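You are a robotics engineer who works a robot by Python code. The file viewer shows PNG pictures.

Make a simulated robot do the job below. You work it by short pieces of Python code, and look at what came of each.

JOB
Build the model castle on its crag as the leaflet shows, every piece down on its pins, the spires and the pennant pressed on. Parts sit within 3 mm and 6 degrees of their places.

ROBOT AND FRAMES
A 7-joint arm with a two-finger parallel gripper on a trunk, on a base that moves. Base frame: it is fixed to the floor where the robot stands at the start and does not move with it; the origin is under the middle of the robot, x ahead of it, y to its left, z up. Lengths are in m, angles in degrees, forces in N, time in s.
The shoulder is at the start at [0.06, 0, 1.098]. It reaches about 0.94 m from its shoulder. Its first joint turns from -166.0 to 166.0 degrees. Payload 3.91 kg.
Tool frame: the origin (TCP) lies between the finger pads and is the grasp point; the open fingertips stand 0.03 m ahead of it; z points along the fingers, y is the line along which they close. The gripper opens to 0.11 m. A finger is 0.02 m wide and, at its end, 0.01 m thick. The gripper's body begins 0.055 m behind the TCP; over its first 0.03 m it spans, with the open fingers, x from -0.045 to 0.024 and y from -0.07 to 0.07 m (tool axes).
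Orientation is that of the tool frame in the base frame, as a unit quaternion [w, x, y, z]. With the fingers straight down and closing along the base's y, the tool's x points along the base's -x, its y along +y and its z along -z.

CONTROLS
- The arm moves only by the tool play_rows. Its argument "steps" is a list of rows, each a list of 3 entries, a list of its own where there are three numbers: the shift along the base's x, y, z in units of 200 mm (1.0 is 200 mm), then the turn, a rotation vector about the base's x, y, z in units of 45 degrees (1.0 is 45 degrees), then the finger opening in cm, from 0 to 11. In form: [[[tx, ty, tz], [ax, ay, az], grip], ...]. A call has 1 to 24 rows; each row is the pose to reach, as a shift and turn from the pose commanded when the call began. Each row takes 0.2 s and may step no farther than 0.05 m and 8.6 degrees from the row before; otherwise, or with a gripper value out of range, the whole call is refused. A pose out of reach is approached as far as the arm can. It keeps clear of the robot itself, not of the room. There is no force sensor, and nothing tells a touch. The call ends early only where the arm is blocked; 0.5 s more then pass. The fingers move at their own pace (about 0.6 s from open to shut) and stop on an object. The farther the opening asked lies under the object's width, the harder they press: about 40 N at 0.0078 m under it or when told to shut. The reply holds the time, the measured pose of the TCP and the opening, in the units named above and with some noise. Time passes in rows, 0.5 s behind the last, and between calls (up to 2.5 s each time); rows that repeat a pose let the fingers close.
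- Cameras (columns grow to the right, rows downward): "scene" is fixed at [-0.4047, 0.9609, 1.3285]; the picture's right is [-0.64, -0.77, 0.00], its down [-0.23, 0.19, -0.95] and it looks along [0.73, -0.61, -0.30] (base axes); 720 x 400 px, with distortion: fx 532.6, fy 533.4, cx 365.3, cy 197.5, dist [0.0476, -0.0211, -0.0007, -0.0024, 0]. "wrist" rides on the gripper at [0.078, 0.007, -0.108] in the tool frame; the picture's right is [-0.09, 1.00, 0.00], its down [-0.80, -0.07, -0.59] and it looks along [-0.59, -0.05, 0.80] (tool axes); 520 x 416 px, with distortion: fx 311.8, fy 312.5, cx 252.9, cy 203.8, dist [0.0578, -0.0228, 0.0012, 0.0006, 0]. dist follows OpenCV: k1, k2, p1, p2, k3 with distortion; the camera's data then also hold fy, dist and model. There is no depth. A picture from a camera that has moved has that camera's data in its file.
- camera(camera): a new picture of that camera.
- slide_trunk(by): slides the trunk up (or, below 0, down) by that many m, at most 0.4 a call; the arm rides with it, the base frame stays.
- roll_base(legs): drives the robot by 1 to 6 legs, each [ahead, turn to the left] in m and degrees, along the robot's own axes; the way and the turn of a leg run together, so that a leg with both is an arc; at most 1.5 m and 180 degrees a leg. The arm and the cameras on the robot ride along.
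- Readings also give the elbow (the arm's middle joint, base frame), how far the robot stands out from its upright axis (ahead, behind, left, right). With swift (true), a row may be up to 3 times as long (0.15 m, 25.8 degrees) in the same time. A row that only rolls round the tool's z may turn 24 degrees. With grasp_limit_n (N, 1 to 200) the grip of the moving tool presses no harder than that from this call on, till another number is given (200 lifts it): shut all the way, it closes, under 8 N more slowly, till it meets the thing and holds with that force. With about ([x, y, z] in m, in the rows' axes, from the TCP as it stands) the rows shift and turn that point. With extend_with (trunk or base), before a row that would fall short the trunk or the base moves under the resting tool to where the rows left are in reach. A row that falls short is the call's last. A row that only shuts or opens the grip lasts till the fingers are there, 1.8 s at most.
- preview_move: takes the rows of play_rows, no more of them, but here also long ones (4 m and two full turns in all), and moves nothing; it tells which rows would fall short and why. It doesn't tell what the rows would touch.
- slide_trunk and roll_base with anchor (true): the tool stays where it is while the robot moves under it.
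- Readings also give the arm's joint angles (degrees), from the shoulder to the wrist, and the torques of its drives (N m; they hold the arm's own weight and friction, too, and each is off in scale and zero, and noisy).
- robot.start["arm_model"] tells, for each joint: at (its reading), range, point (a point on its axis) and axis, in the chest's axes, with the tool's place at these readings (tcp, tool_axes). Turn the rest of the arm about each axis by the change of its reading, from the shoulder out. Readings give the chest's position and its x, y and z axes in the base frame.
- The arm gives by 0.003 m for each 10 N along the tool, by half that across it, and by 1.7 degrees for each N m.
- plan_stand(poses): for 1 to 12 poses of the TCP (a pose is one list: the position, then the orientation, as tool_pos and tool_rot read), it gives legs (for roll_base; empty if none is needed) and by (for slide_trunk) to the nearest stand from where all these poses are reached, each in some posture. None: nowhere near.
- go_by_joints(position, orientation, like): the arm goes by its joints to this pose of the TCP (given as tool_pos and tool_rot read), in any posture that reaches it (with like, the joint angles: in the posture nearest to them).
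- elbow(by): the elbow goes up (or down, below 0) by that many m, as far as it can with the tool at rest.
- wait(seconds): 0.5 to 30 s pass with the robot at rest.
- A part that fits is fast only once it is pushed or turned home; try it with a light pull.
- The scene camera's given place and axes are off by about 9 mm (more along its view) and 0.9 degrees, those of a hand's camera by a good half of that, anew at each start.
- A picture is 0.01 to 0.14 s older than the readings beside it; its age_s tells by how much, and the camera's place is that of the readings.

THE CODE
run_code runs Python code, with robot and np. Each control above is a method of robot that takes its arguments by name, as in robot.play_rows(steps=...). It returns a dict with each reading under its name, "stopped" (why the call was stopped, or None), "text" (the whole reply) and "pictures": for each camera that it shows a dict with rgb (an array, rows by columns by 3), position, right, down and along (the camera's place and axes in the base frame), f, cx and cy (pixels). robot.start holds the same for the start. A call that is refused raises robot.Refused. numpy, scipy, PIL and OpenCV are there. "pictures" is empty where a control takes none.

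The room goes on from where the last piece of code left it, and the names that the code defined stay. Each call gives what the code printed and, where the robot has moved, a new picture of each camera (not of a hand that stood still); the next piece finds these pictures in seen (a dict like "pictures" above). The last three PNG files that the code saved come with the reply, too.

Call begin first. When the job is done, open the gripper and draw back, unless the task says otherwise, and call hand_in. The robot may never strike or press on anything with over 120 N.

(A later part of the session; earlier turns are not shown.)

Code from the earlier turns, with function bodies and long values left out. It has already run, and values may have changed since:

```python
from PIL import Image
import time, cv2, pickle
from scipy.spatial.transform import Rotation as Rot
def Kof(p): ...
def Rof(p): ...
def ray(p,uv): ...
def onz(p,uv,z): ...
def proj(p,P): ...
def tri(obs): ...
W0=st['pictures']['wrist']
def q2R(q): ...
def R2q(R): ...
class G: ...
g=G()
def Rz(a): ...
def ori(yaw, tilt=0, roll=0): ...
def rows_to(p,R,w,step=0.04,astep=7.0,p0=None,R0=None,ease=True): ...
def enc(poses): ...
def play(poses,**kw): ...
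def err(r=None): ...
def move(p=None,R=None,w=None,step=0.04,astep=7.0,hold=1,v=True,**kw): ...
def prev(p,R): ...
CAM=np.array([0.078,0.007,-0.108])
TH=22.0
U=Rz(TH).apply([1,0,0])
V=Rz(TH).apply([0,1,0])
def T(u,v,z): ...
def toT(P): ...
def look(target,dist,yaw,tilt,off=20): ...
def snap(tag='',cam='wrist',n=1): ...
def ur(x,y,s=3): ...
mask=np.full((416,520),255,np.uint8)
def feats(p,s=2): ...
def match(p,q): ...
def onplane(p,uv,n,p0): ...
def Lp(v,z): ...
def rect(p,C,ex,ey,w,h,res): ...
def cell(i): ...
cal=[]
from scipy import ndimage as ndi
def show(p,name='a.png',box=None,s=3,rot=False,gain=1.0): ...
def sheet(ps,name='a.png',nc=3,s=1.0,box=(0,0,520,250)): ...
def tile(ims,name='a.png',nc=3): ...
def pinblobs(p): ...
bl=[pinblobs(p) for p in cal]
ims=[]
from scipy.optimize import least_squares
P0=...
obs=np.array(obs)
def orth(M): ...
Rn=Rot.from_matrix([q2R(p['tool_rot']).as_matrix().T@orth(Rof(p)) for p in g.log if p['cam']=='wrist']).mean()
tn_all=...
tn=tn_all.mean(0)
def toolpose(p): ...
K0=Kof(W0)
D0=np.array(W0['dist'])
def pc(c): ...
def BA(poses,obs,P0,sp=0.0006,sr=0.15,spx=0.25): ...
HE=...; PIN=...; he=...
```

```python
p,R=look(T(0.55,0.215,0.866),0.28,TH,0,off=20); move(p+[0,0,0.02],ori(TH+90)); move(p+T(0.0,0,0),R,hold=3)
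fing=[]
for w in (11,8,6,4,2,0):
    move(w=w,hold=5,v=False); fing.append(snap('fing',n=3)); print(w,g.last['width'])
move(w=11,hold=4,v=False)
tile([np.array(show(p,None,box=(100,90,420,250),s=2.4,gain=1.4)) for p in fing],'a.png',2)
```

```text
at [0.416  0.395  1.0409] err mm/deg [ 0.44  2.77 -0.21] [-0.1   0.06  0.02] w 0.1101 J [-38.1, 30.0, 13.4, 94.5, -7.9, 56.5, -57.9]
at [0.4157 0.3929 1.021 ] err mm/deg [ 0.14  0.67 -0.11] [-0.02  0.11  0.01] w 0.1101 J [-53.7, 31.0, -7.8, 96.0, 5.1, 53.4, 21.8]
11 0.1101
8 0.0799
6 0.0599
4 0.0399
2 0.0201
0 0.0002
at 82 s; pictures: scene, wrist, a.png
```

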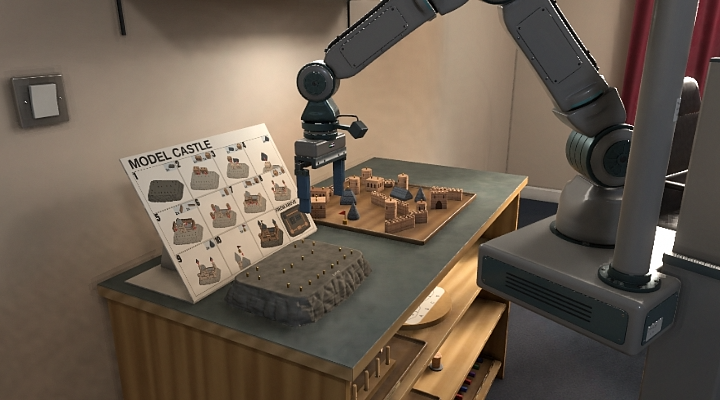

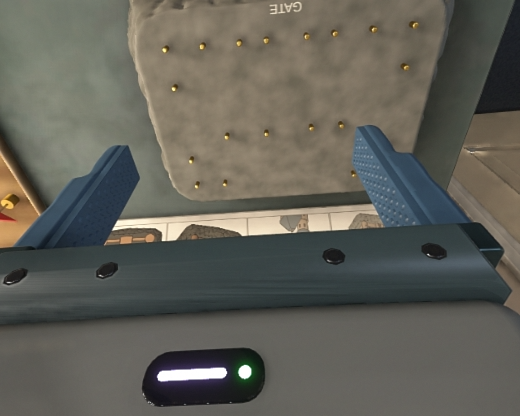

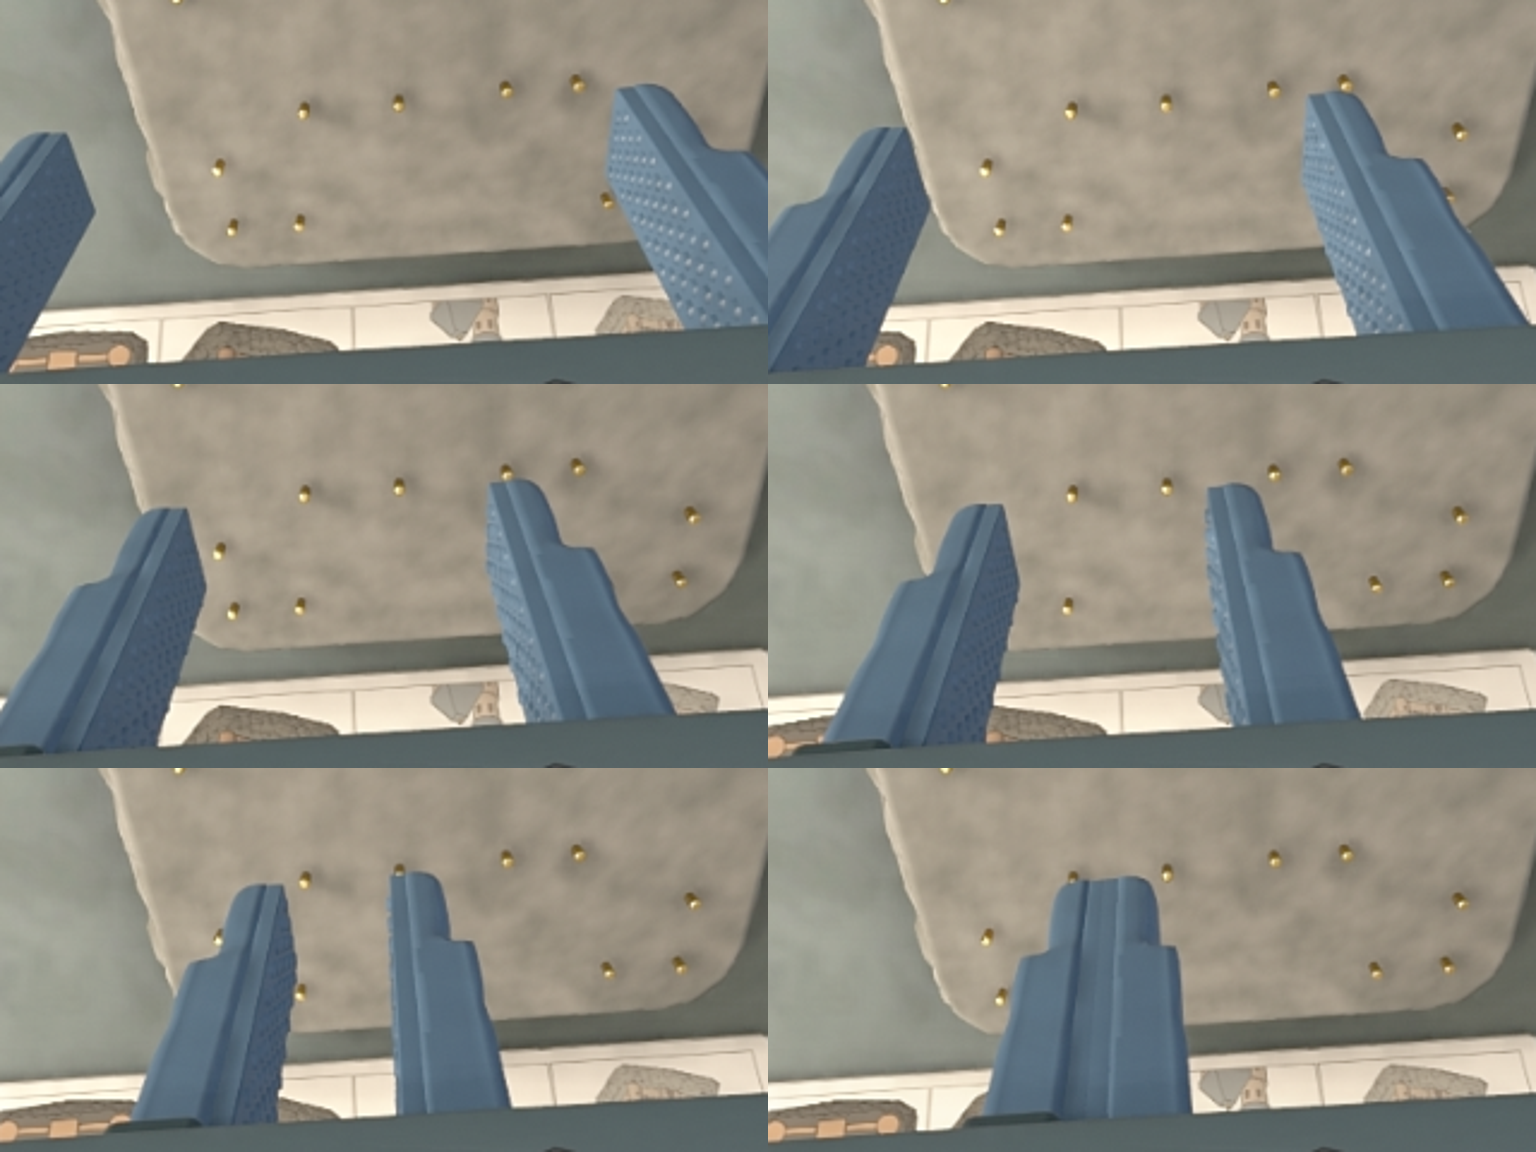

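```python
fo=[(110,-1,1,66,133),(110,-1,-1,96,211),(110,1,1,616,89),(110,1,-1,608,175),(80,-1,1,138,127),(80,-1,-1,162,203),(80,1,1,541,95),(80,1,-1,534,181),
(60,-1,1,186,124),(60,-1,-1,206,202),(60,1,1,490,99),(60,1,-1,486,183),(40,-1,1,235,120),(40,-1,-1,252,199),(40,1,1,440,103),(20,-1,1,283,116),(20,1,1,391,108)]
fo=np.array(fo,float); fuv=np.c_[fo[:,3]/2.4+100-.5,fo[:,4]/2.4+90-.5]
def ff(x):
    P=np.c_[fo[:,2]*x[6]*1e-3,fo[:,1]*(fo[:,0]/2+x[7])*1e-3,np.full(len(fo),0.03)]
    Rc=Rot.from_rotvec(np.radians(x[3:6]))*Rn
    return np.r_[(pc(Rc.inv().apply(P-x[:3]*1e-3))-fuv).ravel()/0.4,(x[3:5]-[0.0,-0.82])/0.06,(x[5]-0.0)/0.3]
s=least_squares(ff,[78,7,-108,0,0,0,10,0]); print(s.x,np.sqrt(np.diag(np.linalg.inv(s.jac.T@s.jac))),np.round(s.fun*0.4,1))
print('BA read',tn*1e3+HE[:3],HE[3:]); print('BA cmd',tn*1e3+he[:3],he[3:])
```

```text
[  75.2304   11.8044 -111.4469    0.0236   -0.8223   -0.2927    9.5742    0.9782] [0.29   0.2192 0.47   0.0586 0.0599 0.0788 0.0634 0.1243] [ 0.  -0.5 -0.5 -0.2  0.3  0.1 -0.9 -0.5  0.1 -0.1 -0.   1.2 -0.4  0.3  0.4 -0.8  0.2 -0.3  0.3  0.3 -0.1  0.3  0.9 -0.2 -0.1 -0.1 -0.2  0.3 -0.   0.3  0.1
  0.  -0.2 -0.1  0.2 -0.  -0.4]
BA read [  77.255    10.9607 -114.3642] [ 0.0195 -0.842  -0.1314]
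BA cmd [  73.918    12.3907 -106.4042] [-0.0081 -0.7973  0.0912]
at 82 s; pictures: none, as the robot has not moved
```

```python
tC=np.array([75.2,11.7,-111.3])*1e-3; RC=Rot.from_rotvec(np.radians([0.02,-0.82,-0.22]))*Rn
def est_tool(p):
    t1,R1=p['cmd_p'],p['cmd_R']; t2,R2=np.array(p['tool_pos']),q2R(p['tool_rot'])
    R3=Rot.from_matrix(orth(Rof(p)))*Rn.inv(); t3=p['position']-R3.apply(CAM)
    return np.array([t1,t2,t3]),Rot.concatenate([R1,R2,R3])
# true poses by PnP on pins, compared with the three sources
poses=[(p['cmd_p'],p['cmd_R']) for p in cal]
def BA2(poses,obs,P0,sp=0.0006,sr=0.12,spx=0.2):
    n=len(poses); tp=np.array([a for a,b in poses]); tR=Rot.concatenate([b for a,b in poses]); ki=obs[:,0].astype(int); ji=obs[:,1].astype(int)
    def f(x,full=False):
        d=x[:6*n].reshape(n,6); P=P0+x[6*n:].reshape(-1,3)*1e-3
        R=Rot.from_rotvec(np.radians(d[:,3:]))*tR; t=tp+d[:,:3]*1e-3
        e=pc((R*RC)[ki].inv().apply(P[ji]-(t+R.apply(tC))[ki]))-obs[:,2:]
        if full: return t,R,P,e
        return np.r_[e.ravel()/spx,(d[:,:3]*1e-3/sp).ravel(),(d[:,3:]/sr).ravel(),(P[:,2]-P[:,2].mean())/0.0001]
    s=least_squares(f,np.zeros(6*n+P0.size),loss='soft_l1',f_scale=2); return f(s.x,True)
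tt,RR,PIN,e=BA2(poses,obs,PIN); print(e.std(0))
E=np.array([(est_tool(p)[0]-t)*1e3 for p,t in zip(cal,tt)]); ER=np.array([np.degrees((est_tool(p)[1]*RR[i].inv()).as_rotvec()) for i,p in enumerate(cal)])
print('mean',E.mean(0),'\nsd',E.std(0),'\navg sd',E.mean(1).std(0)); print('rot mean',ER.mean(0),'\nsd',ER.std(0),ER.mean(1).std(0))
print(np.c_[toT(PIN)*1000].round(1))
move(T(0.55,0.0,1.08),v=False)
tv=[]
for u,v in [(0.55,-0.2),(0.75,-0.2),(0.75,-0.42),(0.55,-0.42)]:
    p,R=look(T(u,v,0.83),0.36,TH,-10,off=20); move(p,R,hold=3); tv.append(snap('tray',n=2))
sheet([tv[1],tv[2],tv[0],tv[3]],'a.png',2,1.5)
```

```text
[0.1253 0.1664]
mean [[ 0.0356  0.0227 -0.0369]
 [-0.4787  1.2383  0.46  ]
 [-1.429  -0.5302  0.9546]] 
sd [[0.5641 0.6426 0.6305]
 [0.3794 0.6082 0.6324]
 [0.7272 0.7663 0.6904]] 
avg sd [0.3432 0.4282 0.44  ]
rot mean [[ 0.0256  0.051  -0.0045]
 [ 0.0425  0.0368 -0.061 ]
 [ 0.0376  0.0413 -0.0954]] 
sd [[0.0841 0.1026 0.113 ]
 [0.1136 0.1611 0.0632]
 [0.1091 0.147  0.0539]] [0.0788 0.1067 0.0531]
[[502.8 332.3 868.9]
 [502.8 303.8 868.9]
 [503.  275.9 869. ]
 [503.1 255.5 869. ]
 [503.1 225.5 868.9]
 [503.2 205.1 869. ]
 [503.3 177.2 868.9]
 [503.3 148.9 868.9]
 [531.2 332.4 868.9]
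 [531.7 149.  868.8]
 [574.7 287.6 868.9]
 [574.9 261.7 868.9]
 [576.9 221.8 868.9]
 [577.  186.  868.9]
 [598.4 149.3 868.8]
 [626.5 304.1 868.9]
 [626.8 177.6 868.9]
 [626.7 149.4 868.9]
 [598.  332.4 868.9]
 [626.3 332.4 868.9]]
at [0.5835 0.0128 1.066 ] err mm/deg [0.13 0.36 1.37] [ 0.1  -0.16 -0.01] w 0.1096 J [-14.0, 32.5, -16.6, 87.0, 5.3, 70.9, -25.0]
at [0.7359 0.0757 1.063 ] err mm/deg [-32.9  -11.66  -1.63] [-0.01 -0.18 -0.01] w 0.1096 J [-8.5, 70.5, -12.3, 13.3, 8.7, 105.9, -16.9]
at [0.7384 0.0728 1.0632] err mm/deg [-112.82  189.42   -1.43] [ 0.1  -0.16 -0.01] w 0.1096 J [-8.3, 70.5, -12.3, 13.4, 8.7, 105.8, -17.1]
at [ 0.5516 -0.0029  1.063 ] err mm/deg [-114.18  188.64   -1.63] [ 0.01 -0.3  -0.  ] w 0.1096 J [-13.9, 28.1, -17.4, 94.8, 4.4, 67.3, -26.2]
at 90 s; pictures: scene, wrist, a.png
```

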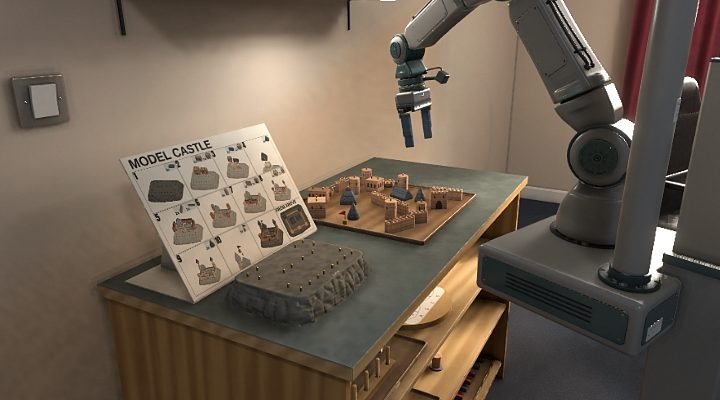

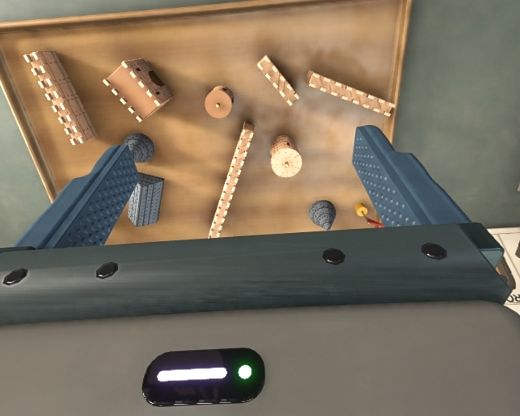

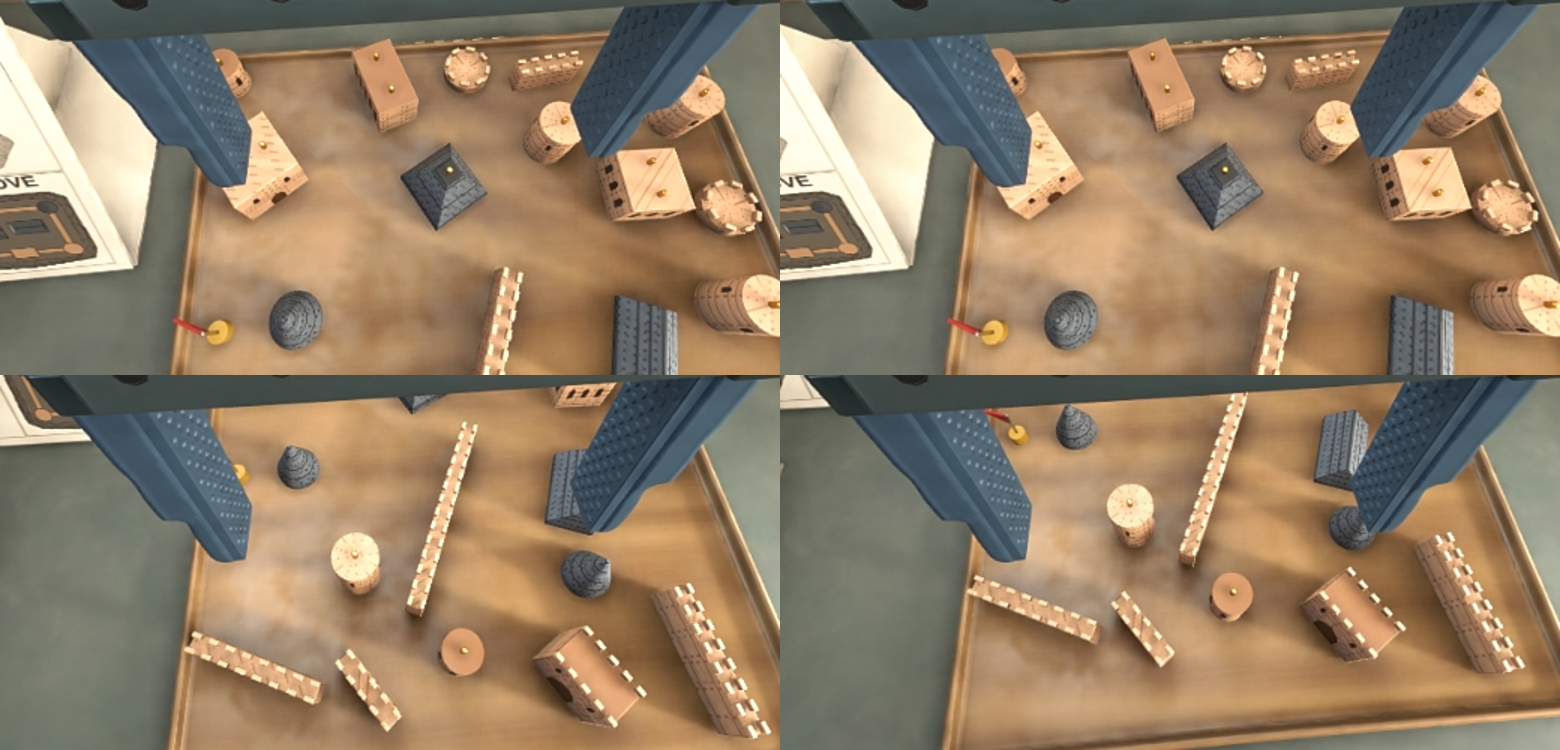

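```python
print(g.last['text'])
BIAS=np.array([-0.5,1.2,0.5])*1e-3
g.p=np.array(g.last['tool_pos'])-BIAS
def play(poses,check=True,tol=0.006,**kw):
    r=None
    for i in range(0,len(poses),24):
        ch=poses[i:i+24]; e=enc(ch)
        if check:
            t=robot.preview_move(steps=e)['text']
            if 'every row is in reach' not in t: raise RuntimeError('preview: '+t)
        r=robot.play_rows(steps=e,**kw); g.last=r
        d=np.linalg.norm(np.array(r['tool_pos'])-BIAS-ch[-1][0])
        if r['stopped'] or d>tol:
            print('STOPPED/OFF',r['stopped'],d,r['text']); g.p=np.array(r['tool_pos'])-BIAS; g.R=q2R(r['tool_rot']); g.w=ch[-1][2]
            raise RuntimeError('stopped')
        g.p,g.R,g.w=np.array(ch[-1][0]),ch[-1][1],ch[-1][2]
    return r
def setpose(p,t,R):
    Rc=(R*RC).as_matrix(); p['t'],p['R']=np.array(t),R
    p['position']=t+R.apply(tC); p['right'],p['down'],p['along']=Rc.T
def calib(p,usecmd=True):
    if 'raw' not in p: p['raw']={k:p[k] for k in ('position','right','down','along')}
    q=dict(p); q.update(p['raw']); ts,Rs=est_tool(q); ts=ts-np.array([[0,0,0],BIAS,[-1.43e-3,-.53e-3,.95e-3]])
    w=np.array([1,1.2,0.7]) if usecmd else np.array([0,1.2,0.7])
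    setpose(p,w@ts/w.sum(),Rot.from_rotvec(np.radians([-.035,-.04,.05]))*Rs.mean()); return p
_snap=snap
def snap(tag='',n=2): return calib(_snap(tag,'wrist',n))
for p in tv: calib(p,False)
for p,t,R in zip(cal,tt,RR): calib(p); setpose(p,t,R)
def ut(x,y,k,s=1.5): return ur(x,y,s)
# pins on top of parts seen in views 0 and 3, 0 and 1
print(toT(tri([(tv[0],ur(354,553-375,1.5)),(tv[3],ur(1130-780,503-375,1.5))])[0]))
X,e=tri([(tv[0],ur(240,470-375,1.5)),(tv[1],ur(221,331,1.5))]);print(toT(X),e)
ims=[rect(p,T(0.63,-0.27,0.82),-V,U,0.6,0.5,0.0008) for p in (tv[0],tv[1])]
tile(ims,'a.png',2)
```

```text
time_s: 90.2
tool_pos: [0.5516, -0.0029, 1.063]
tool_rot: [-0.083, -0.19, 0.978, -0.017]
width: 0.1096
joint angles: [-13.9, 28.1, -17.4, 94.8, 4.4, 67.3, -26.2]
joint torques: [0.12, -17.74, -1.23, -7.83, -0.12, 0.27, 0.09]
elbow: [0.2665, 0.0408, 1.4155]
joints allow a turn about the tool's z of: [250.0, -160.0]
trunk travel left (down, up): [-0.543, 0.067]
robot x, y, heading: [0.0033, 0.0016, 0.2]
stands out: [0.631, 0.25, 0.258, 0.258]
chest position: [0.0003, -0.0003, 1.097]
chest axes: [[1.0, 0.0, 0.0], [0.0, 1.0, -0.0001], [0.0, 0.0001, 1.0]]
[ 0.5736 -0.1776  0.8718]
[ 0.6569 -0.0864  0.8388] [np.float64(0.5409162372075664), np.float64(0.7022380019497245)]
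at 90 s; pictures: a.png
```

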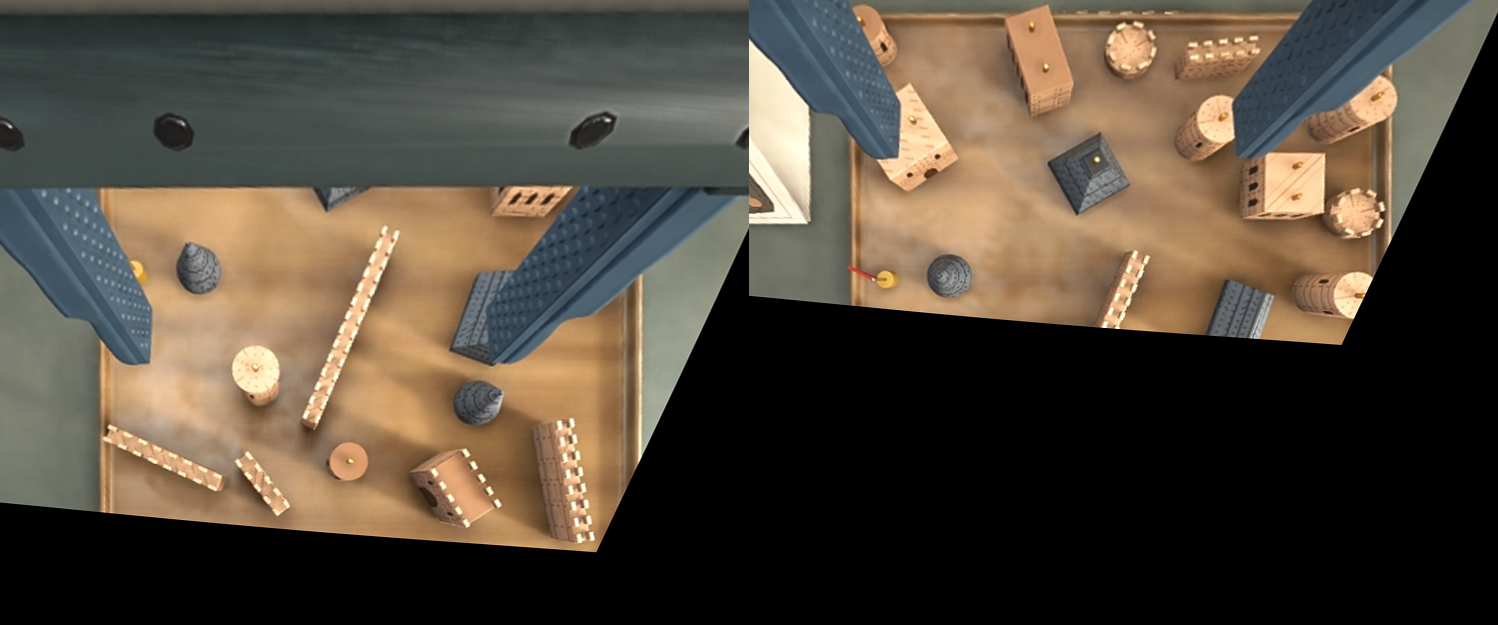

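```python
gv=[]
move(T(0.50,-0.15,1.10),ori(TH+90,-10))
gv.append(snap('gap'))
move(T(0.42,-0.25,1.10),ori(TH+150,5),hold=3); gv.append(snap('gap'))
move(T(0.42,0.0,1.10),ori(TH+170,5),hold=3); gv.append(snap('gap'))
sheet(gv,'a.png',2,1.5)
```

```text
at [0.5198 0.0503 1.1021] err mm/deg [0.02 2.07 2.1 ] [ 0.03 -0.13 -0.13] w 0.1096 J [-10.7, 15.1, -0.2, 106.5, -11.6, 57.0, -95.2]
at [ 0.4828 -0.0722  1.103 ] err mm/deg [-0.27  2.26  3.  ] [-0.24  0.08 -0.26] w 0.1096 J [37.6, 16.1, 33.3, 107.6, -9.8, 64.2, -172.1]
at [0.3899 0.1581 1.1028] err mm/deg [0.48 0.77 2.8 ] [ 0.17  0.09 -0.06] w 0.1096 J [19.4, 7.8, 47.6, 118.8, -4.7, 60.8, -161.3]
at 98 s; pictures: scene, wrist, a.png
```

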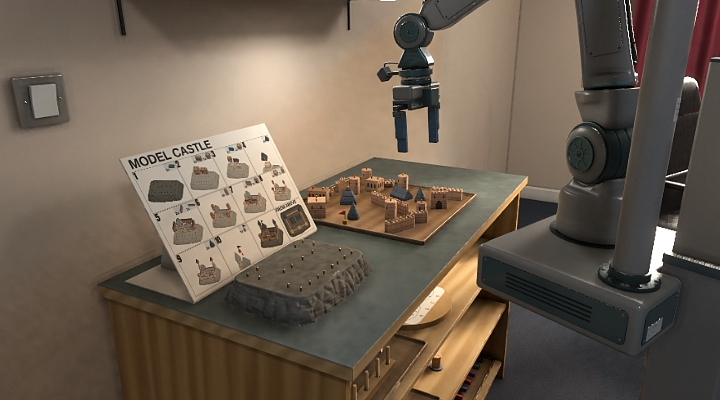

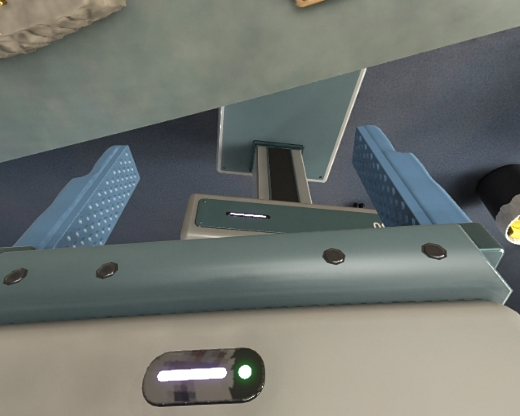

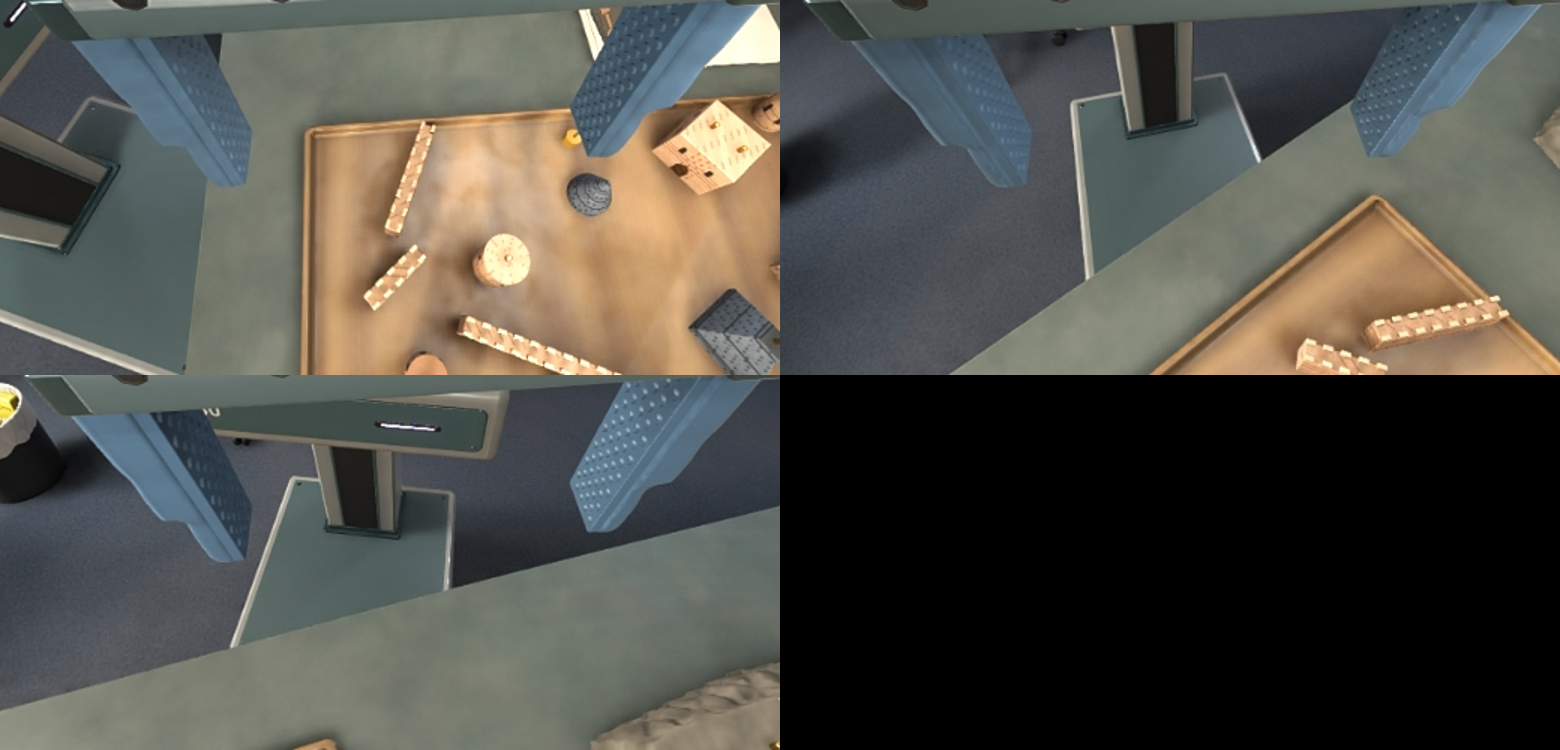

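```python
for z in (0.81,0.82):
    print(z,toT(onz(gv[0],[ur(222,35,1.5),ur(187,370,1.5)],z)),toT(onz(gv[2],[ur(0,712-375,1.5),ur(778,507-375,1.5)],z)),toT(onz(gv[1],[ur(952-780,373,1.5),ur(1350-780,103,1.5)],z)))
X,e=tri([(gv[0],ur(310,131,1.5)),(gv[1],ur(1376-780,199,1.5))]);print(toT(X),e)
move(T(0.42,0.0,1.12),ori(TH+85,0),v=False)
move(T(0.36,-0.15,1.12),ori(TH,0),v=False)
move(T(0.30,-0.30,1.12),ori(TH,-15),hold=3); gv.append(snap('gap'))
move(T(0.28,-0.30,1.12),ori(TH+60,-15),hold=3); gv.append(snap('gap'))
sheet(gv[-2:],'a.png',2,1.5)
```

```text
0.81 [[ 0.3353  0.06    0.81  ]
 [ 0.3374 -0.2264  0.81  ]] [[ 0.3348 -0.2911  0.81  ]
 [ 0.333   0.4016  0.81  ]] [[ 0.3354 -0.3985  0.81  ]
 [ 0.3347  0.0191  0.81  ]]
0.82 [[ 0.339   0.0536  0.82  ]
 [ 0.3411 -0.2258  0.82  ]] [[ 0.339  -0.2844  0.82  ]
 [ 0.3373  0.3908  0.82  ]] [[ 0.3392 -0.396   0.82  ]
 [ 0.3386  0.011   0.82  ]]
[ 0.4254 -0.0554  0.8239] [np.float64(0.7973140932452407), np.float64(0.9110049825049888)]
at [ 0.3893 -0.1647  1.1219] err mm/deg [-1.24  1.07  1.9 ] [0.12 0.01 0.08] w 0.1096 J [41.5, 8.1, 22.3, 113.7, -13.5, 70.7, -35.4]
at [ 0.3726 -0.1711  1.1228] err mm/deg [0.61 2.17 2.8 ] [-0.08 -0.18 -0.23] w 0.1096 J [42.9, -2.0, 22.0, 124.9, -17.1, 54.6, -93.0]
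at 109 s; pictures: scene, wrist, a.png
```

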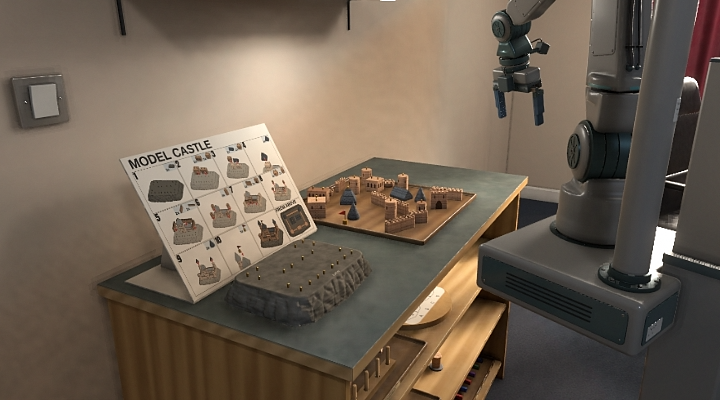

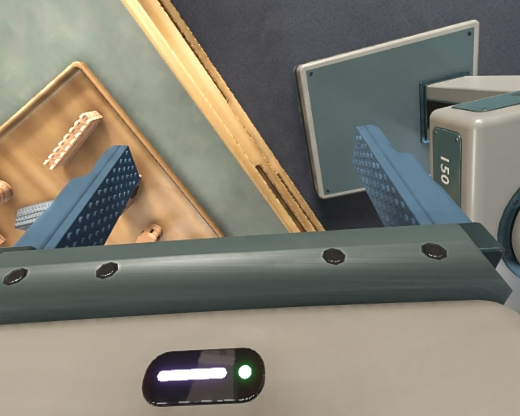

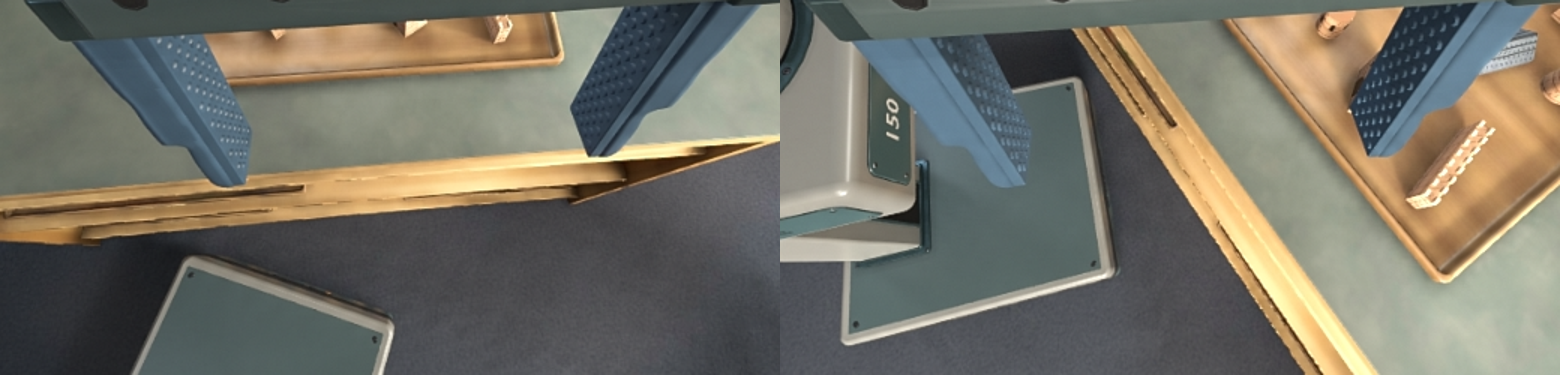

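```python
a,b=gv[-2:]
for pa,pb in [((188,257),(1082-780,78)),((394,318),(1115-780,272))]:
    X,e=tri([(a,ur(*pa,1.5)),(b,ur(*pb,1.5))]);print(X,toT(X),e)
for z in (0,0.08,0.15): print(z,toT(onz(a,[ur(100,240,1.5),ur(570,199,1.5),ur(571,204,1.5),ur(98,245,1.5)],z)))
print(toT(onz(a,[ur(10,195,1.5),ur(560,148,1.5)],0.815)))
print(robot.plan_stand(poses=[list(T(u,v,0.87))+R2q(ori(TH)) for u,v in [(0.825,-0.2),(0.78,-0.44),(0.835,-0.08),(0.83,-0.33),(0.626,0.332)]])['text'])
```

```text
[0.2453 0.2008 0.2571] [0.3027 0.0943 0.2571] [np.float64(0.5508223751140416), np.float64(0.42235146440807786)]
[ 0.2641 -0.2074  0.3343] [ 0.1671 -0.2913  0.3343] [np.float64(1.7167173789355645), np.float64(1.5348549759645702)]
0 [[ 0.3709  0.4055  0.    ]
 [ 0.3732 -0.7659  0.    ]
 [ 0.3608 -0.7657  0.    ]
 [ 0.3598  0.4083  0.    ]]
0.08 [[ 0.3635  0.361   0.08  ]
 [ 0.3657 -0.7353  0.08  ]
 [ 0.3541 -0.7351  0.08  ]
 [ 0.3532  0.3636  0.08  ]]
0.15 [[ 0.3571  0.3221  0.15  ]
 [ 0.3591 -0.7085  0.15  ]
 [ 0.3482 -0.7083  0.15  ]
 [ 0.3473  0.3244  0.15  ]]
[[ 0.3394  0.0325  0.815 ]
 [ 0.3425 -0.4553  0.815 ]]
legs: None
by: None
at 109 s; pictures: scene, wrist
```

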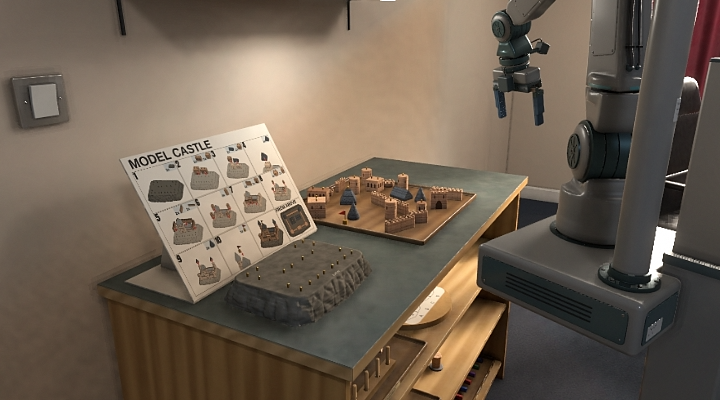

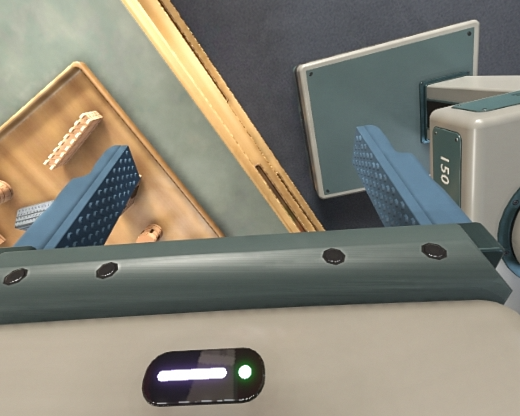

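```python
print('bin',toT(onz(gv[2],[ur(50,478-375,1.5),ur(20,500-375,1.5)],0)),'caster',toT(onz(gv[1],[ur(1060-780,44,1.5)],0)),toT(onz(gv[2],[ur(242,444-375,1.5)],0)))
move(T(0.20,-0.36,1.15),ori(TH-40,5),hold=2); a=snap('room')
move(T(0.12,-0.40,1.15),ori(TH-115,10),hold=2); b=snap('room')
move(T(0.08,-0.40,1.15),ori(TH-175,10),hold=2); c=snap('room')
sheet([a,b,c],'a.png',2,1.5)
ims=[rect(p,T(-0.1,-0.4,0.0),-V,U,2.4,2.4,0.005) for p in (a,b,c)]
tile(ims,'b.png',3)
```

```text
bin [[-0.7096 -0.8766  0.    ]
 [-0.6391 -0.9443  0.    ]] caster [[-0.7726  0.0255  0.    ]] [[-0.7023 -0.2837  0.    ]]
at [ 0.3209 -0.2575  1.1524] err mm/deg [0.6  1.36 2.4 ] [ 0.11 -0.01 -0.32] w 0.1096 J [53.9, -2.7, 7.8, 119.2, 3.3, 59.1, -29.4]
at [ 0.2597 -0.3252  1.1527] err mm/deg [-1.4   0.72  2.7 ] [ 0.11  0.22 -0.03] w 0.1096 J [59.4, -2.1, 4.3, 119.0, -7.3, 55.5, 41.6]
at [ 0.2238 -0.3387  1.1515] err mm/deg [-0.22  2.21  1.5 ] [-0.07 -0.11 -0.17] w 0.1096 J [60.3, 1.4, 1.4, 115.1, -11.0, 64.6, 99.1]
at 118 s; pictures: scene, wrist, a.png, b.png
```

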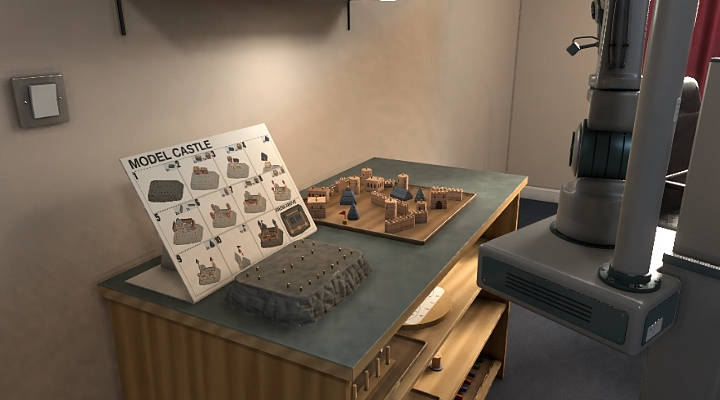

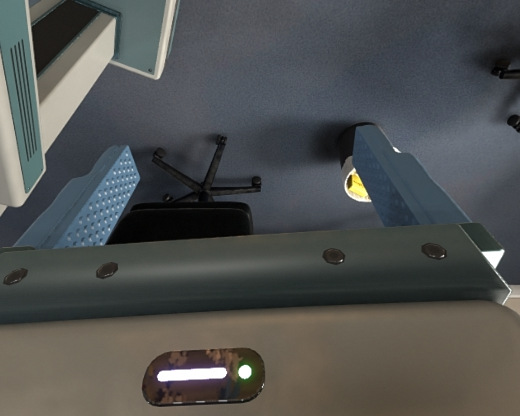

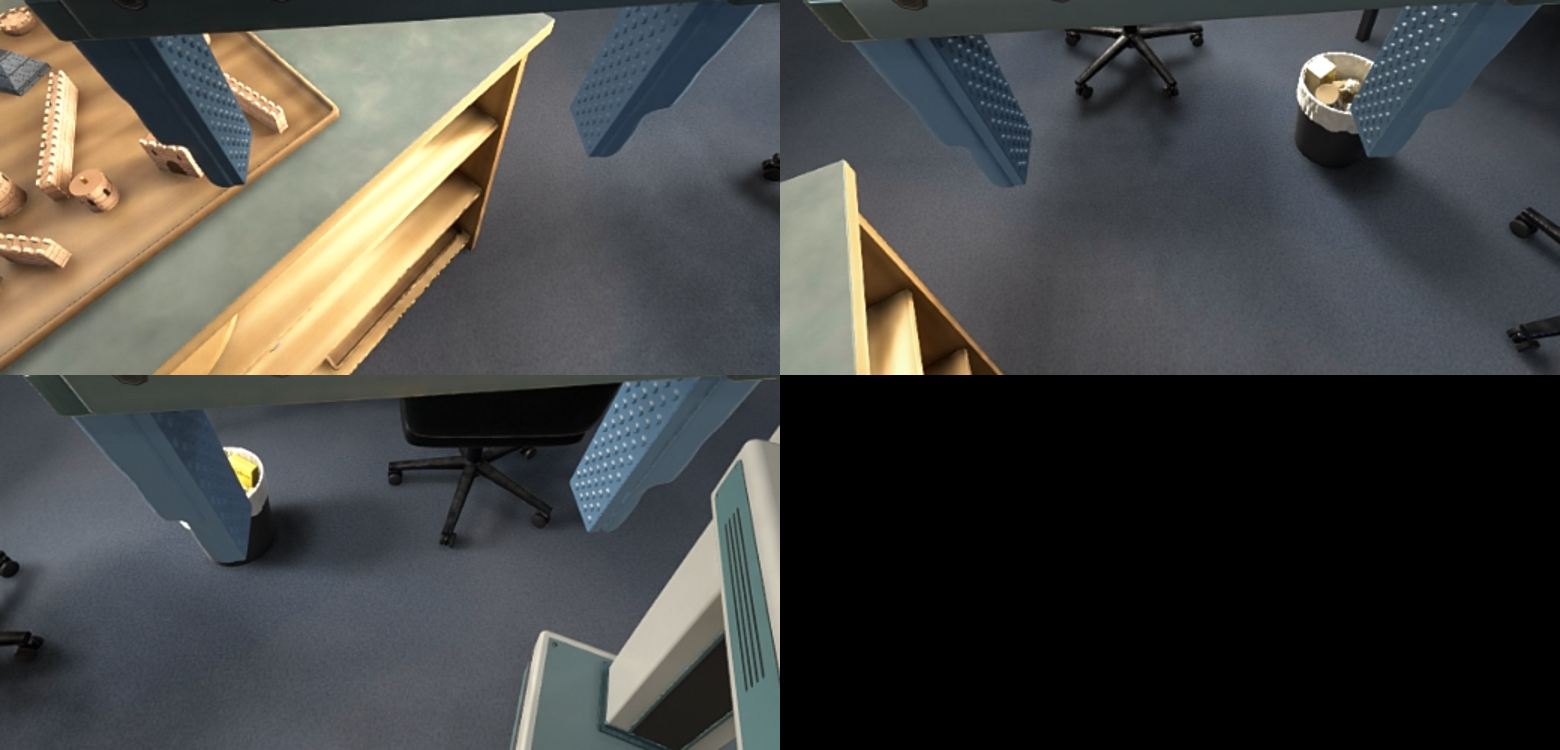

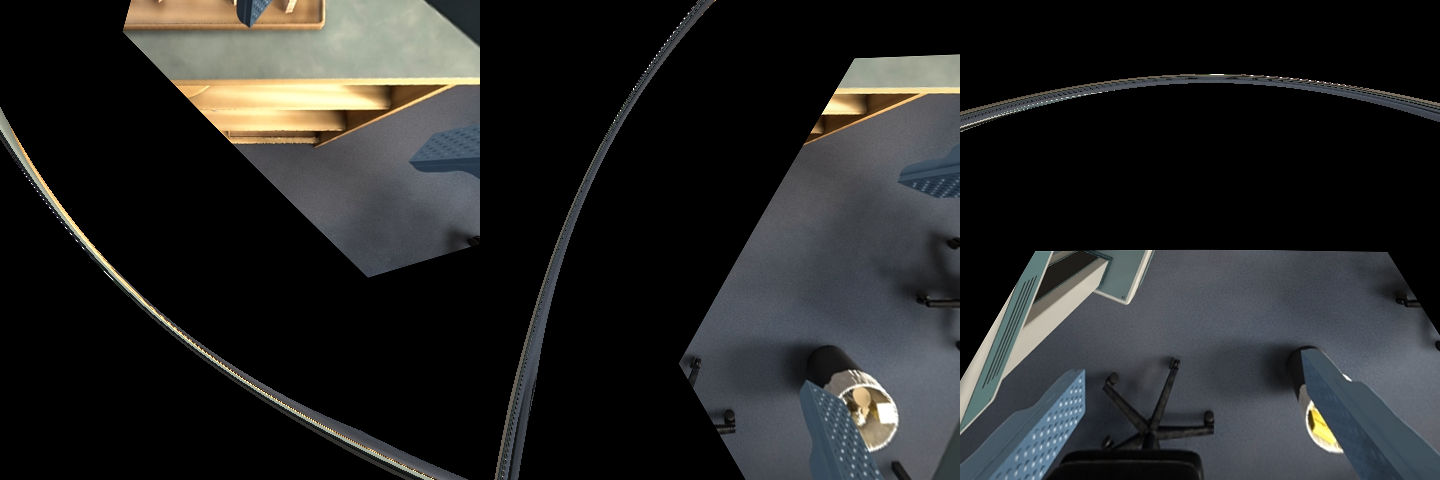

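```python
move(T(0.14,-0.38,1.17),ori(TH-90,0),v=False)
move(T(0.33,-0.25,1.17),ori(TH-22,0),v=False)
move([0.42,0,1.17],ori(0,0))
def sync(r):
    g.last=r; g.p=np.array(r['tool_pos'])-BIAS; g.R=q2R(r['tool_rot'])
def basepose(r):
    x,y,h=r['robot x, y, heading']; return toT([x,y,0])[:2],h-TH
r=robot.roll_base(legs=[[-0.08,0],[0,-68],[0.18,0],[0,90]]); sync(r); print(r['text'],basepose(r))
```

```text
at [0.418  0.0035 1.1713] err mm/deg [-2.   3.5  1.3] [-0.34  0.11  0.  ] w 0.1096 J [25.8, -2.8, 25.5, 115.5, 0.9, 67.0, -0.7]
time_s: 133.1
tool_pos: [0.3722, 0.0023, 1.1719]
tool_rot: [0.0, -0.2, 0.98, -0.003]
width: 0.1096
joint angles: [25.8, -2.8, 25.4, 115.6, 1.0, 66.9, -0.9]
joint torques: [0.24, -8.22, -0.34, -8.06, 0.08, -0.03, 0.0]
elbow: [0.06, -0.1226, 1.4795]
trunk travel left (down, up): [-0.543, 0.067]
robot x, y, heading: [-0.0138, -0.1638, 23.1]
stands out: [0.463, 0.259, 0.258, 0.258]
chest position: [-0.0125, -0.1617, 1.0991]
chest axes: [[0.9199, 0.392, 0.0], [-0.392, 0.9199, -0.0001], [-0.0001, 0.0001, 1.0]] (array([-0.0742, -0.1467]), 1.1000000000000014)
at 133 s; pictures: scene, wrist
```

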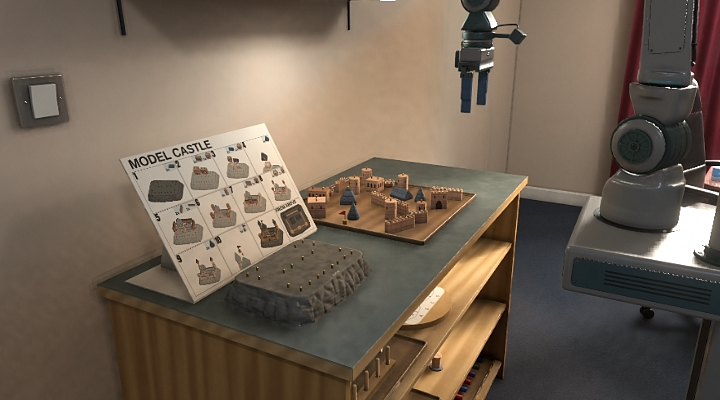

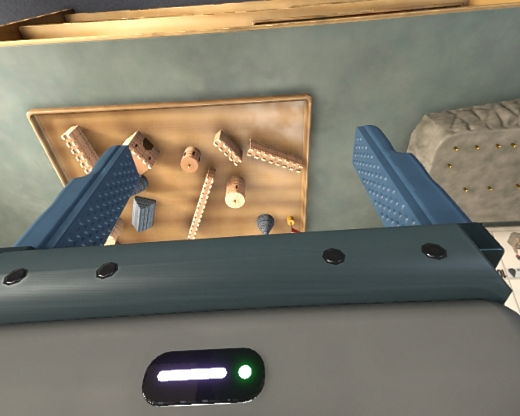

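```python
r=robot.roll_base(legs=[[0.12,-1.0]]); sync(r); print(r['stopped'],basepose(r),r['stands out'],toT(r['chest position']))
move(T(0.42,-0.15,1.17),ori(TH,-28),hold=3); a=snap('gap')
show(a,rot=True)
```

```text
None (array([ 0.0512, -0.1443]), -0.3000000000000007) [0.463, 0.259, 0.258, 0.258] [ 0.0522 -0.1436  1.0972]
at [0.4456 0.0167 1.1718] err mm/deg [-0.01 -1.56  1.8 ] [-0.1  -0.43  0.15] w 0.1096 J [24.6, 5.5, 25.4, 110.9, -1.9, 91.8, 1.7]
at 136 s; pictures: scene, wrist, a.png
```

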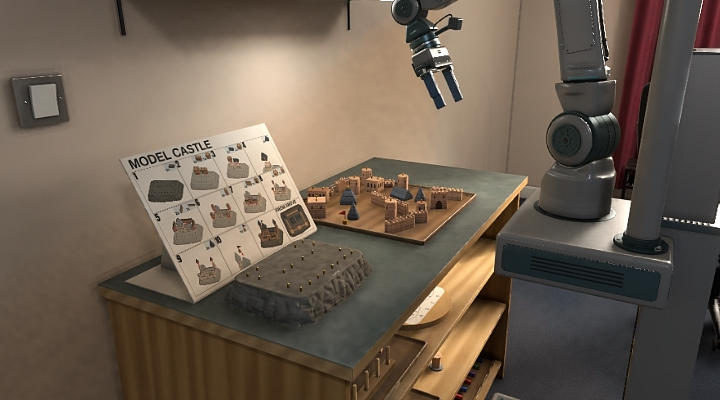

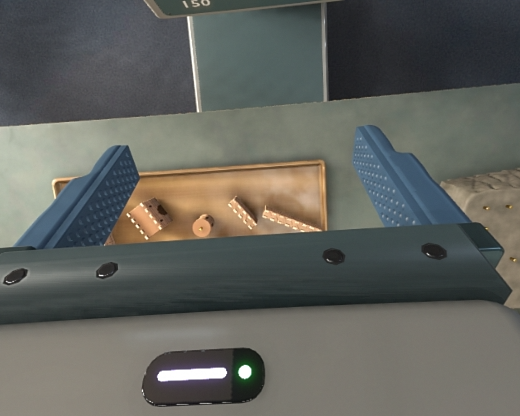

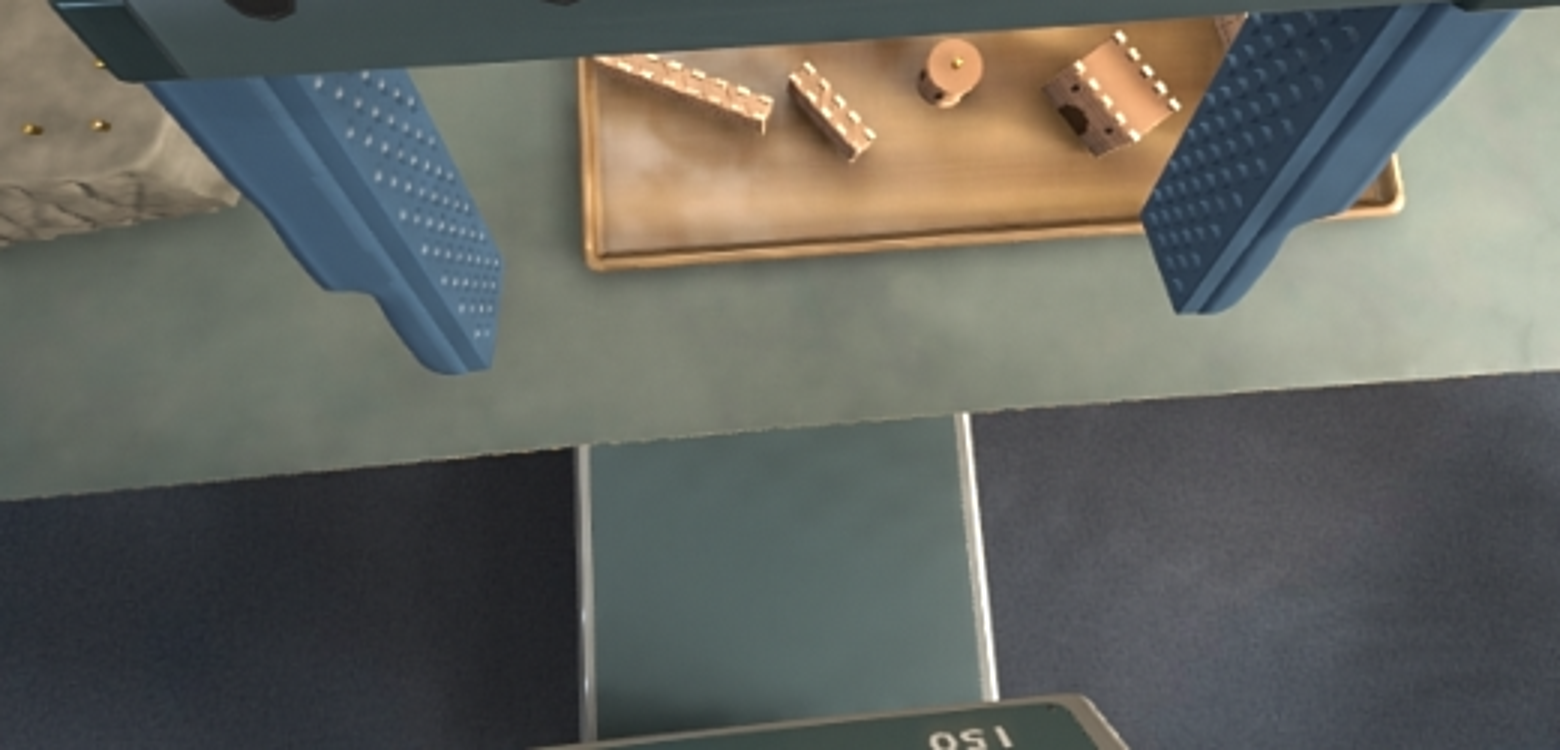

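```python
move(T(0.40,-0.35,1.17),ori(TH,-5),v=False)
move(T(0.30,-0.50,1.15),ori(TH+80,-5),hold=3); a=snap('gap')
show(a,rot=True)
for z in (0.28,):
    print(proj(a,[T(0.301,-0.35,z),T(0.301,0.06,z),T(0.35,-0.35,z),T(0.35,0.06,z)]))
im=rect(a,T(0.3,-0.2,0.28),-V,U,0.8,0.3,0.0006); Image.fromarray(im).save('b.png')
```

```text
at [ 0.4647 -0.3526  1.1511] err mm/deg [-0.76 -1.39  1.1 ] [ 0.1   0.05 -0.06] w 0.1096 J [52.8, 2.9, -8.1, 113.1, -3.1, 60.2, -139.7]
[[265.2723  87.944 ]
 [290.9214 200.0519]
 [249.6028  92.2484]
 [278.0009 202.8389]]
at 141 s; pictures: scene, wrist, a.png, b.png
```

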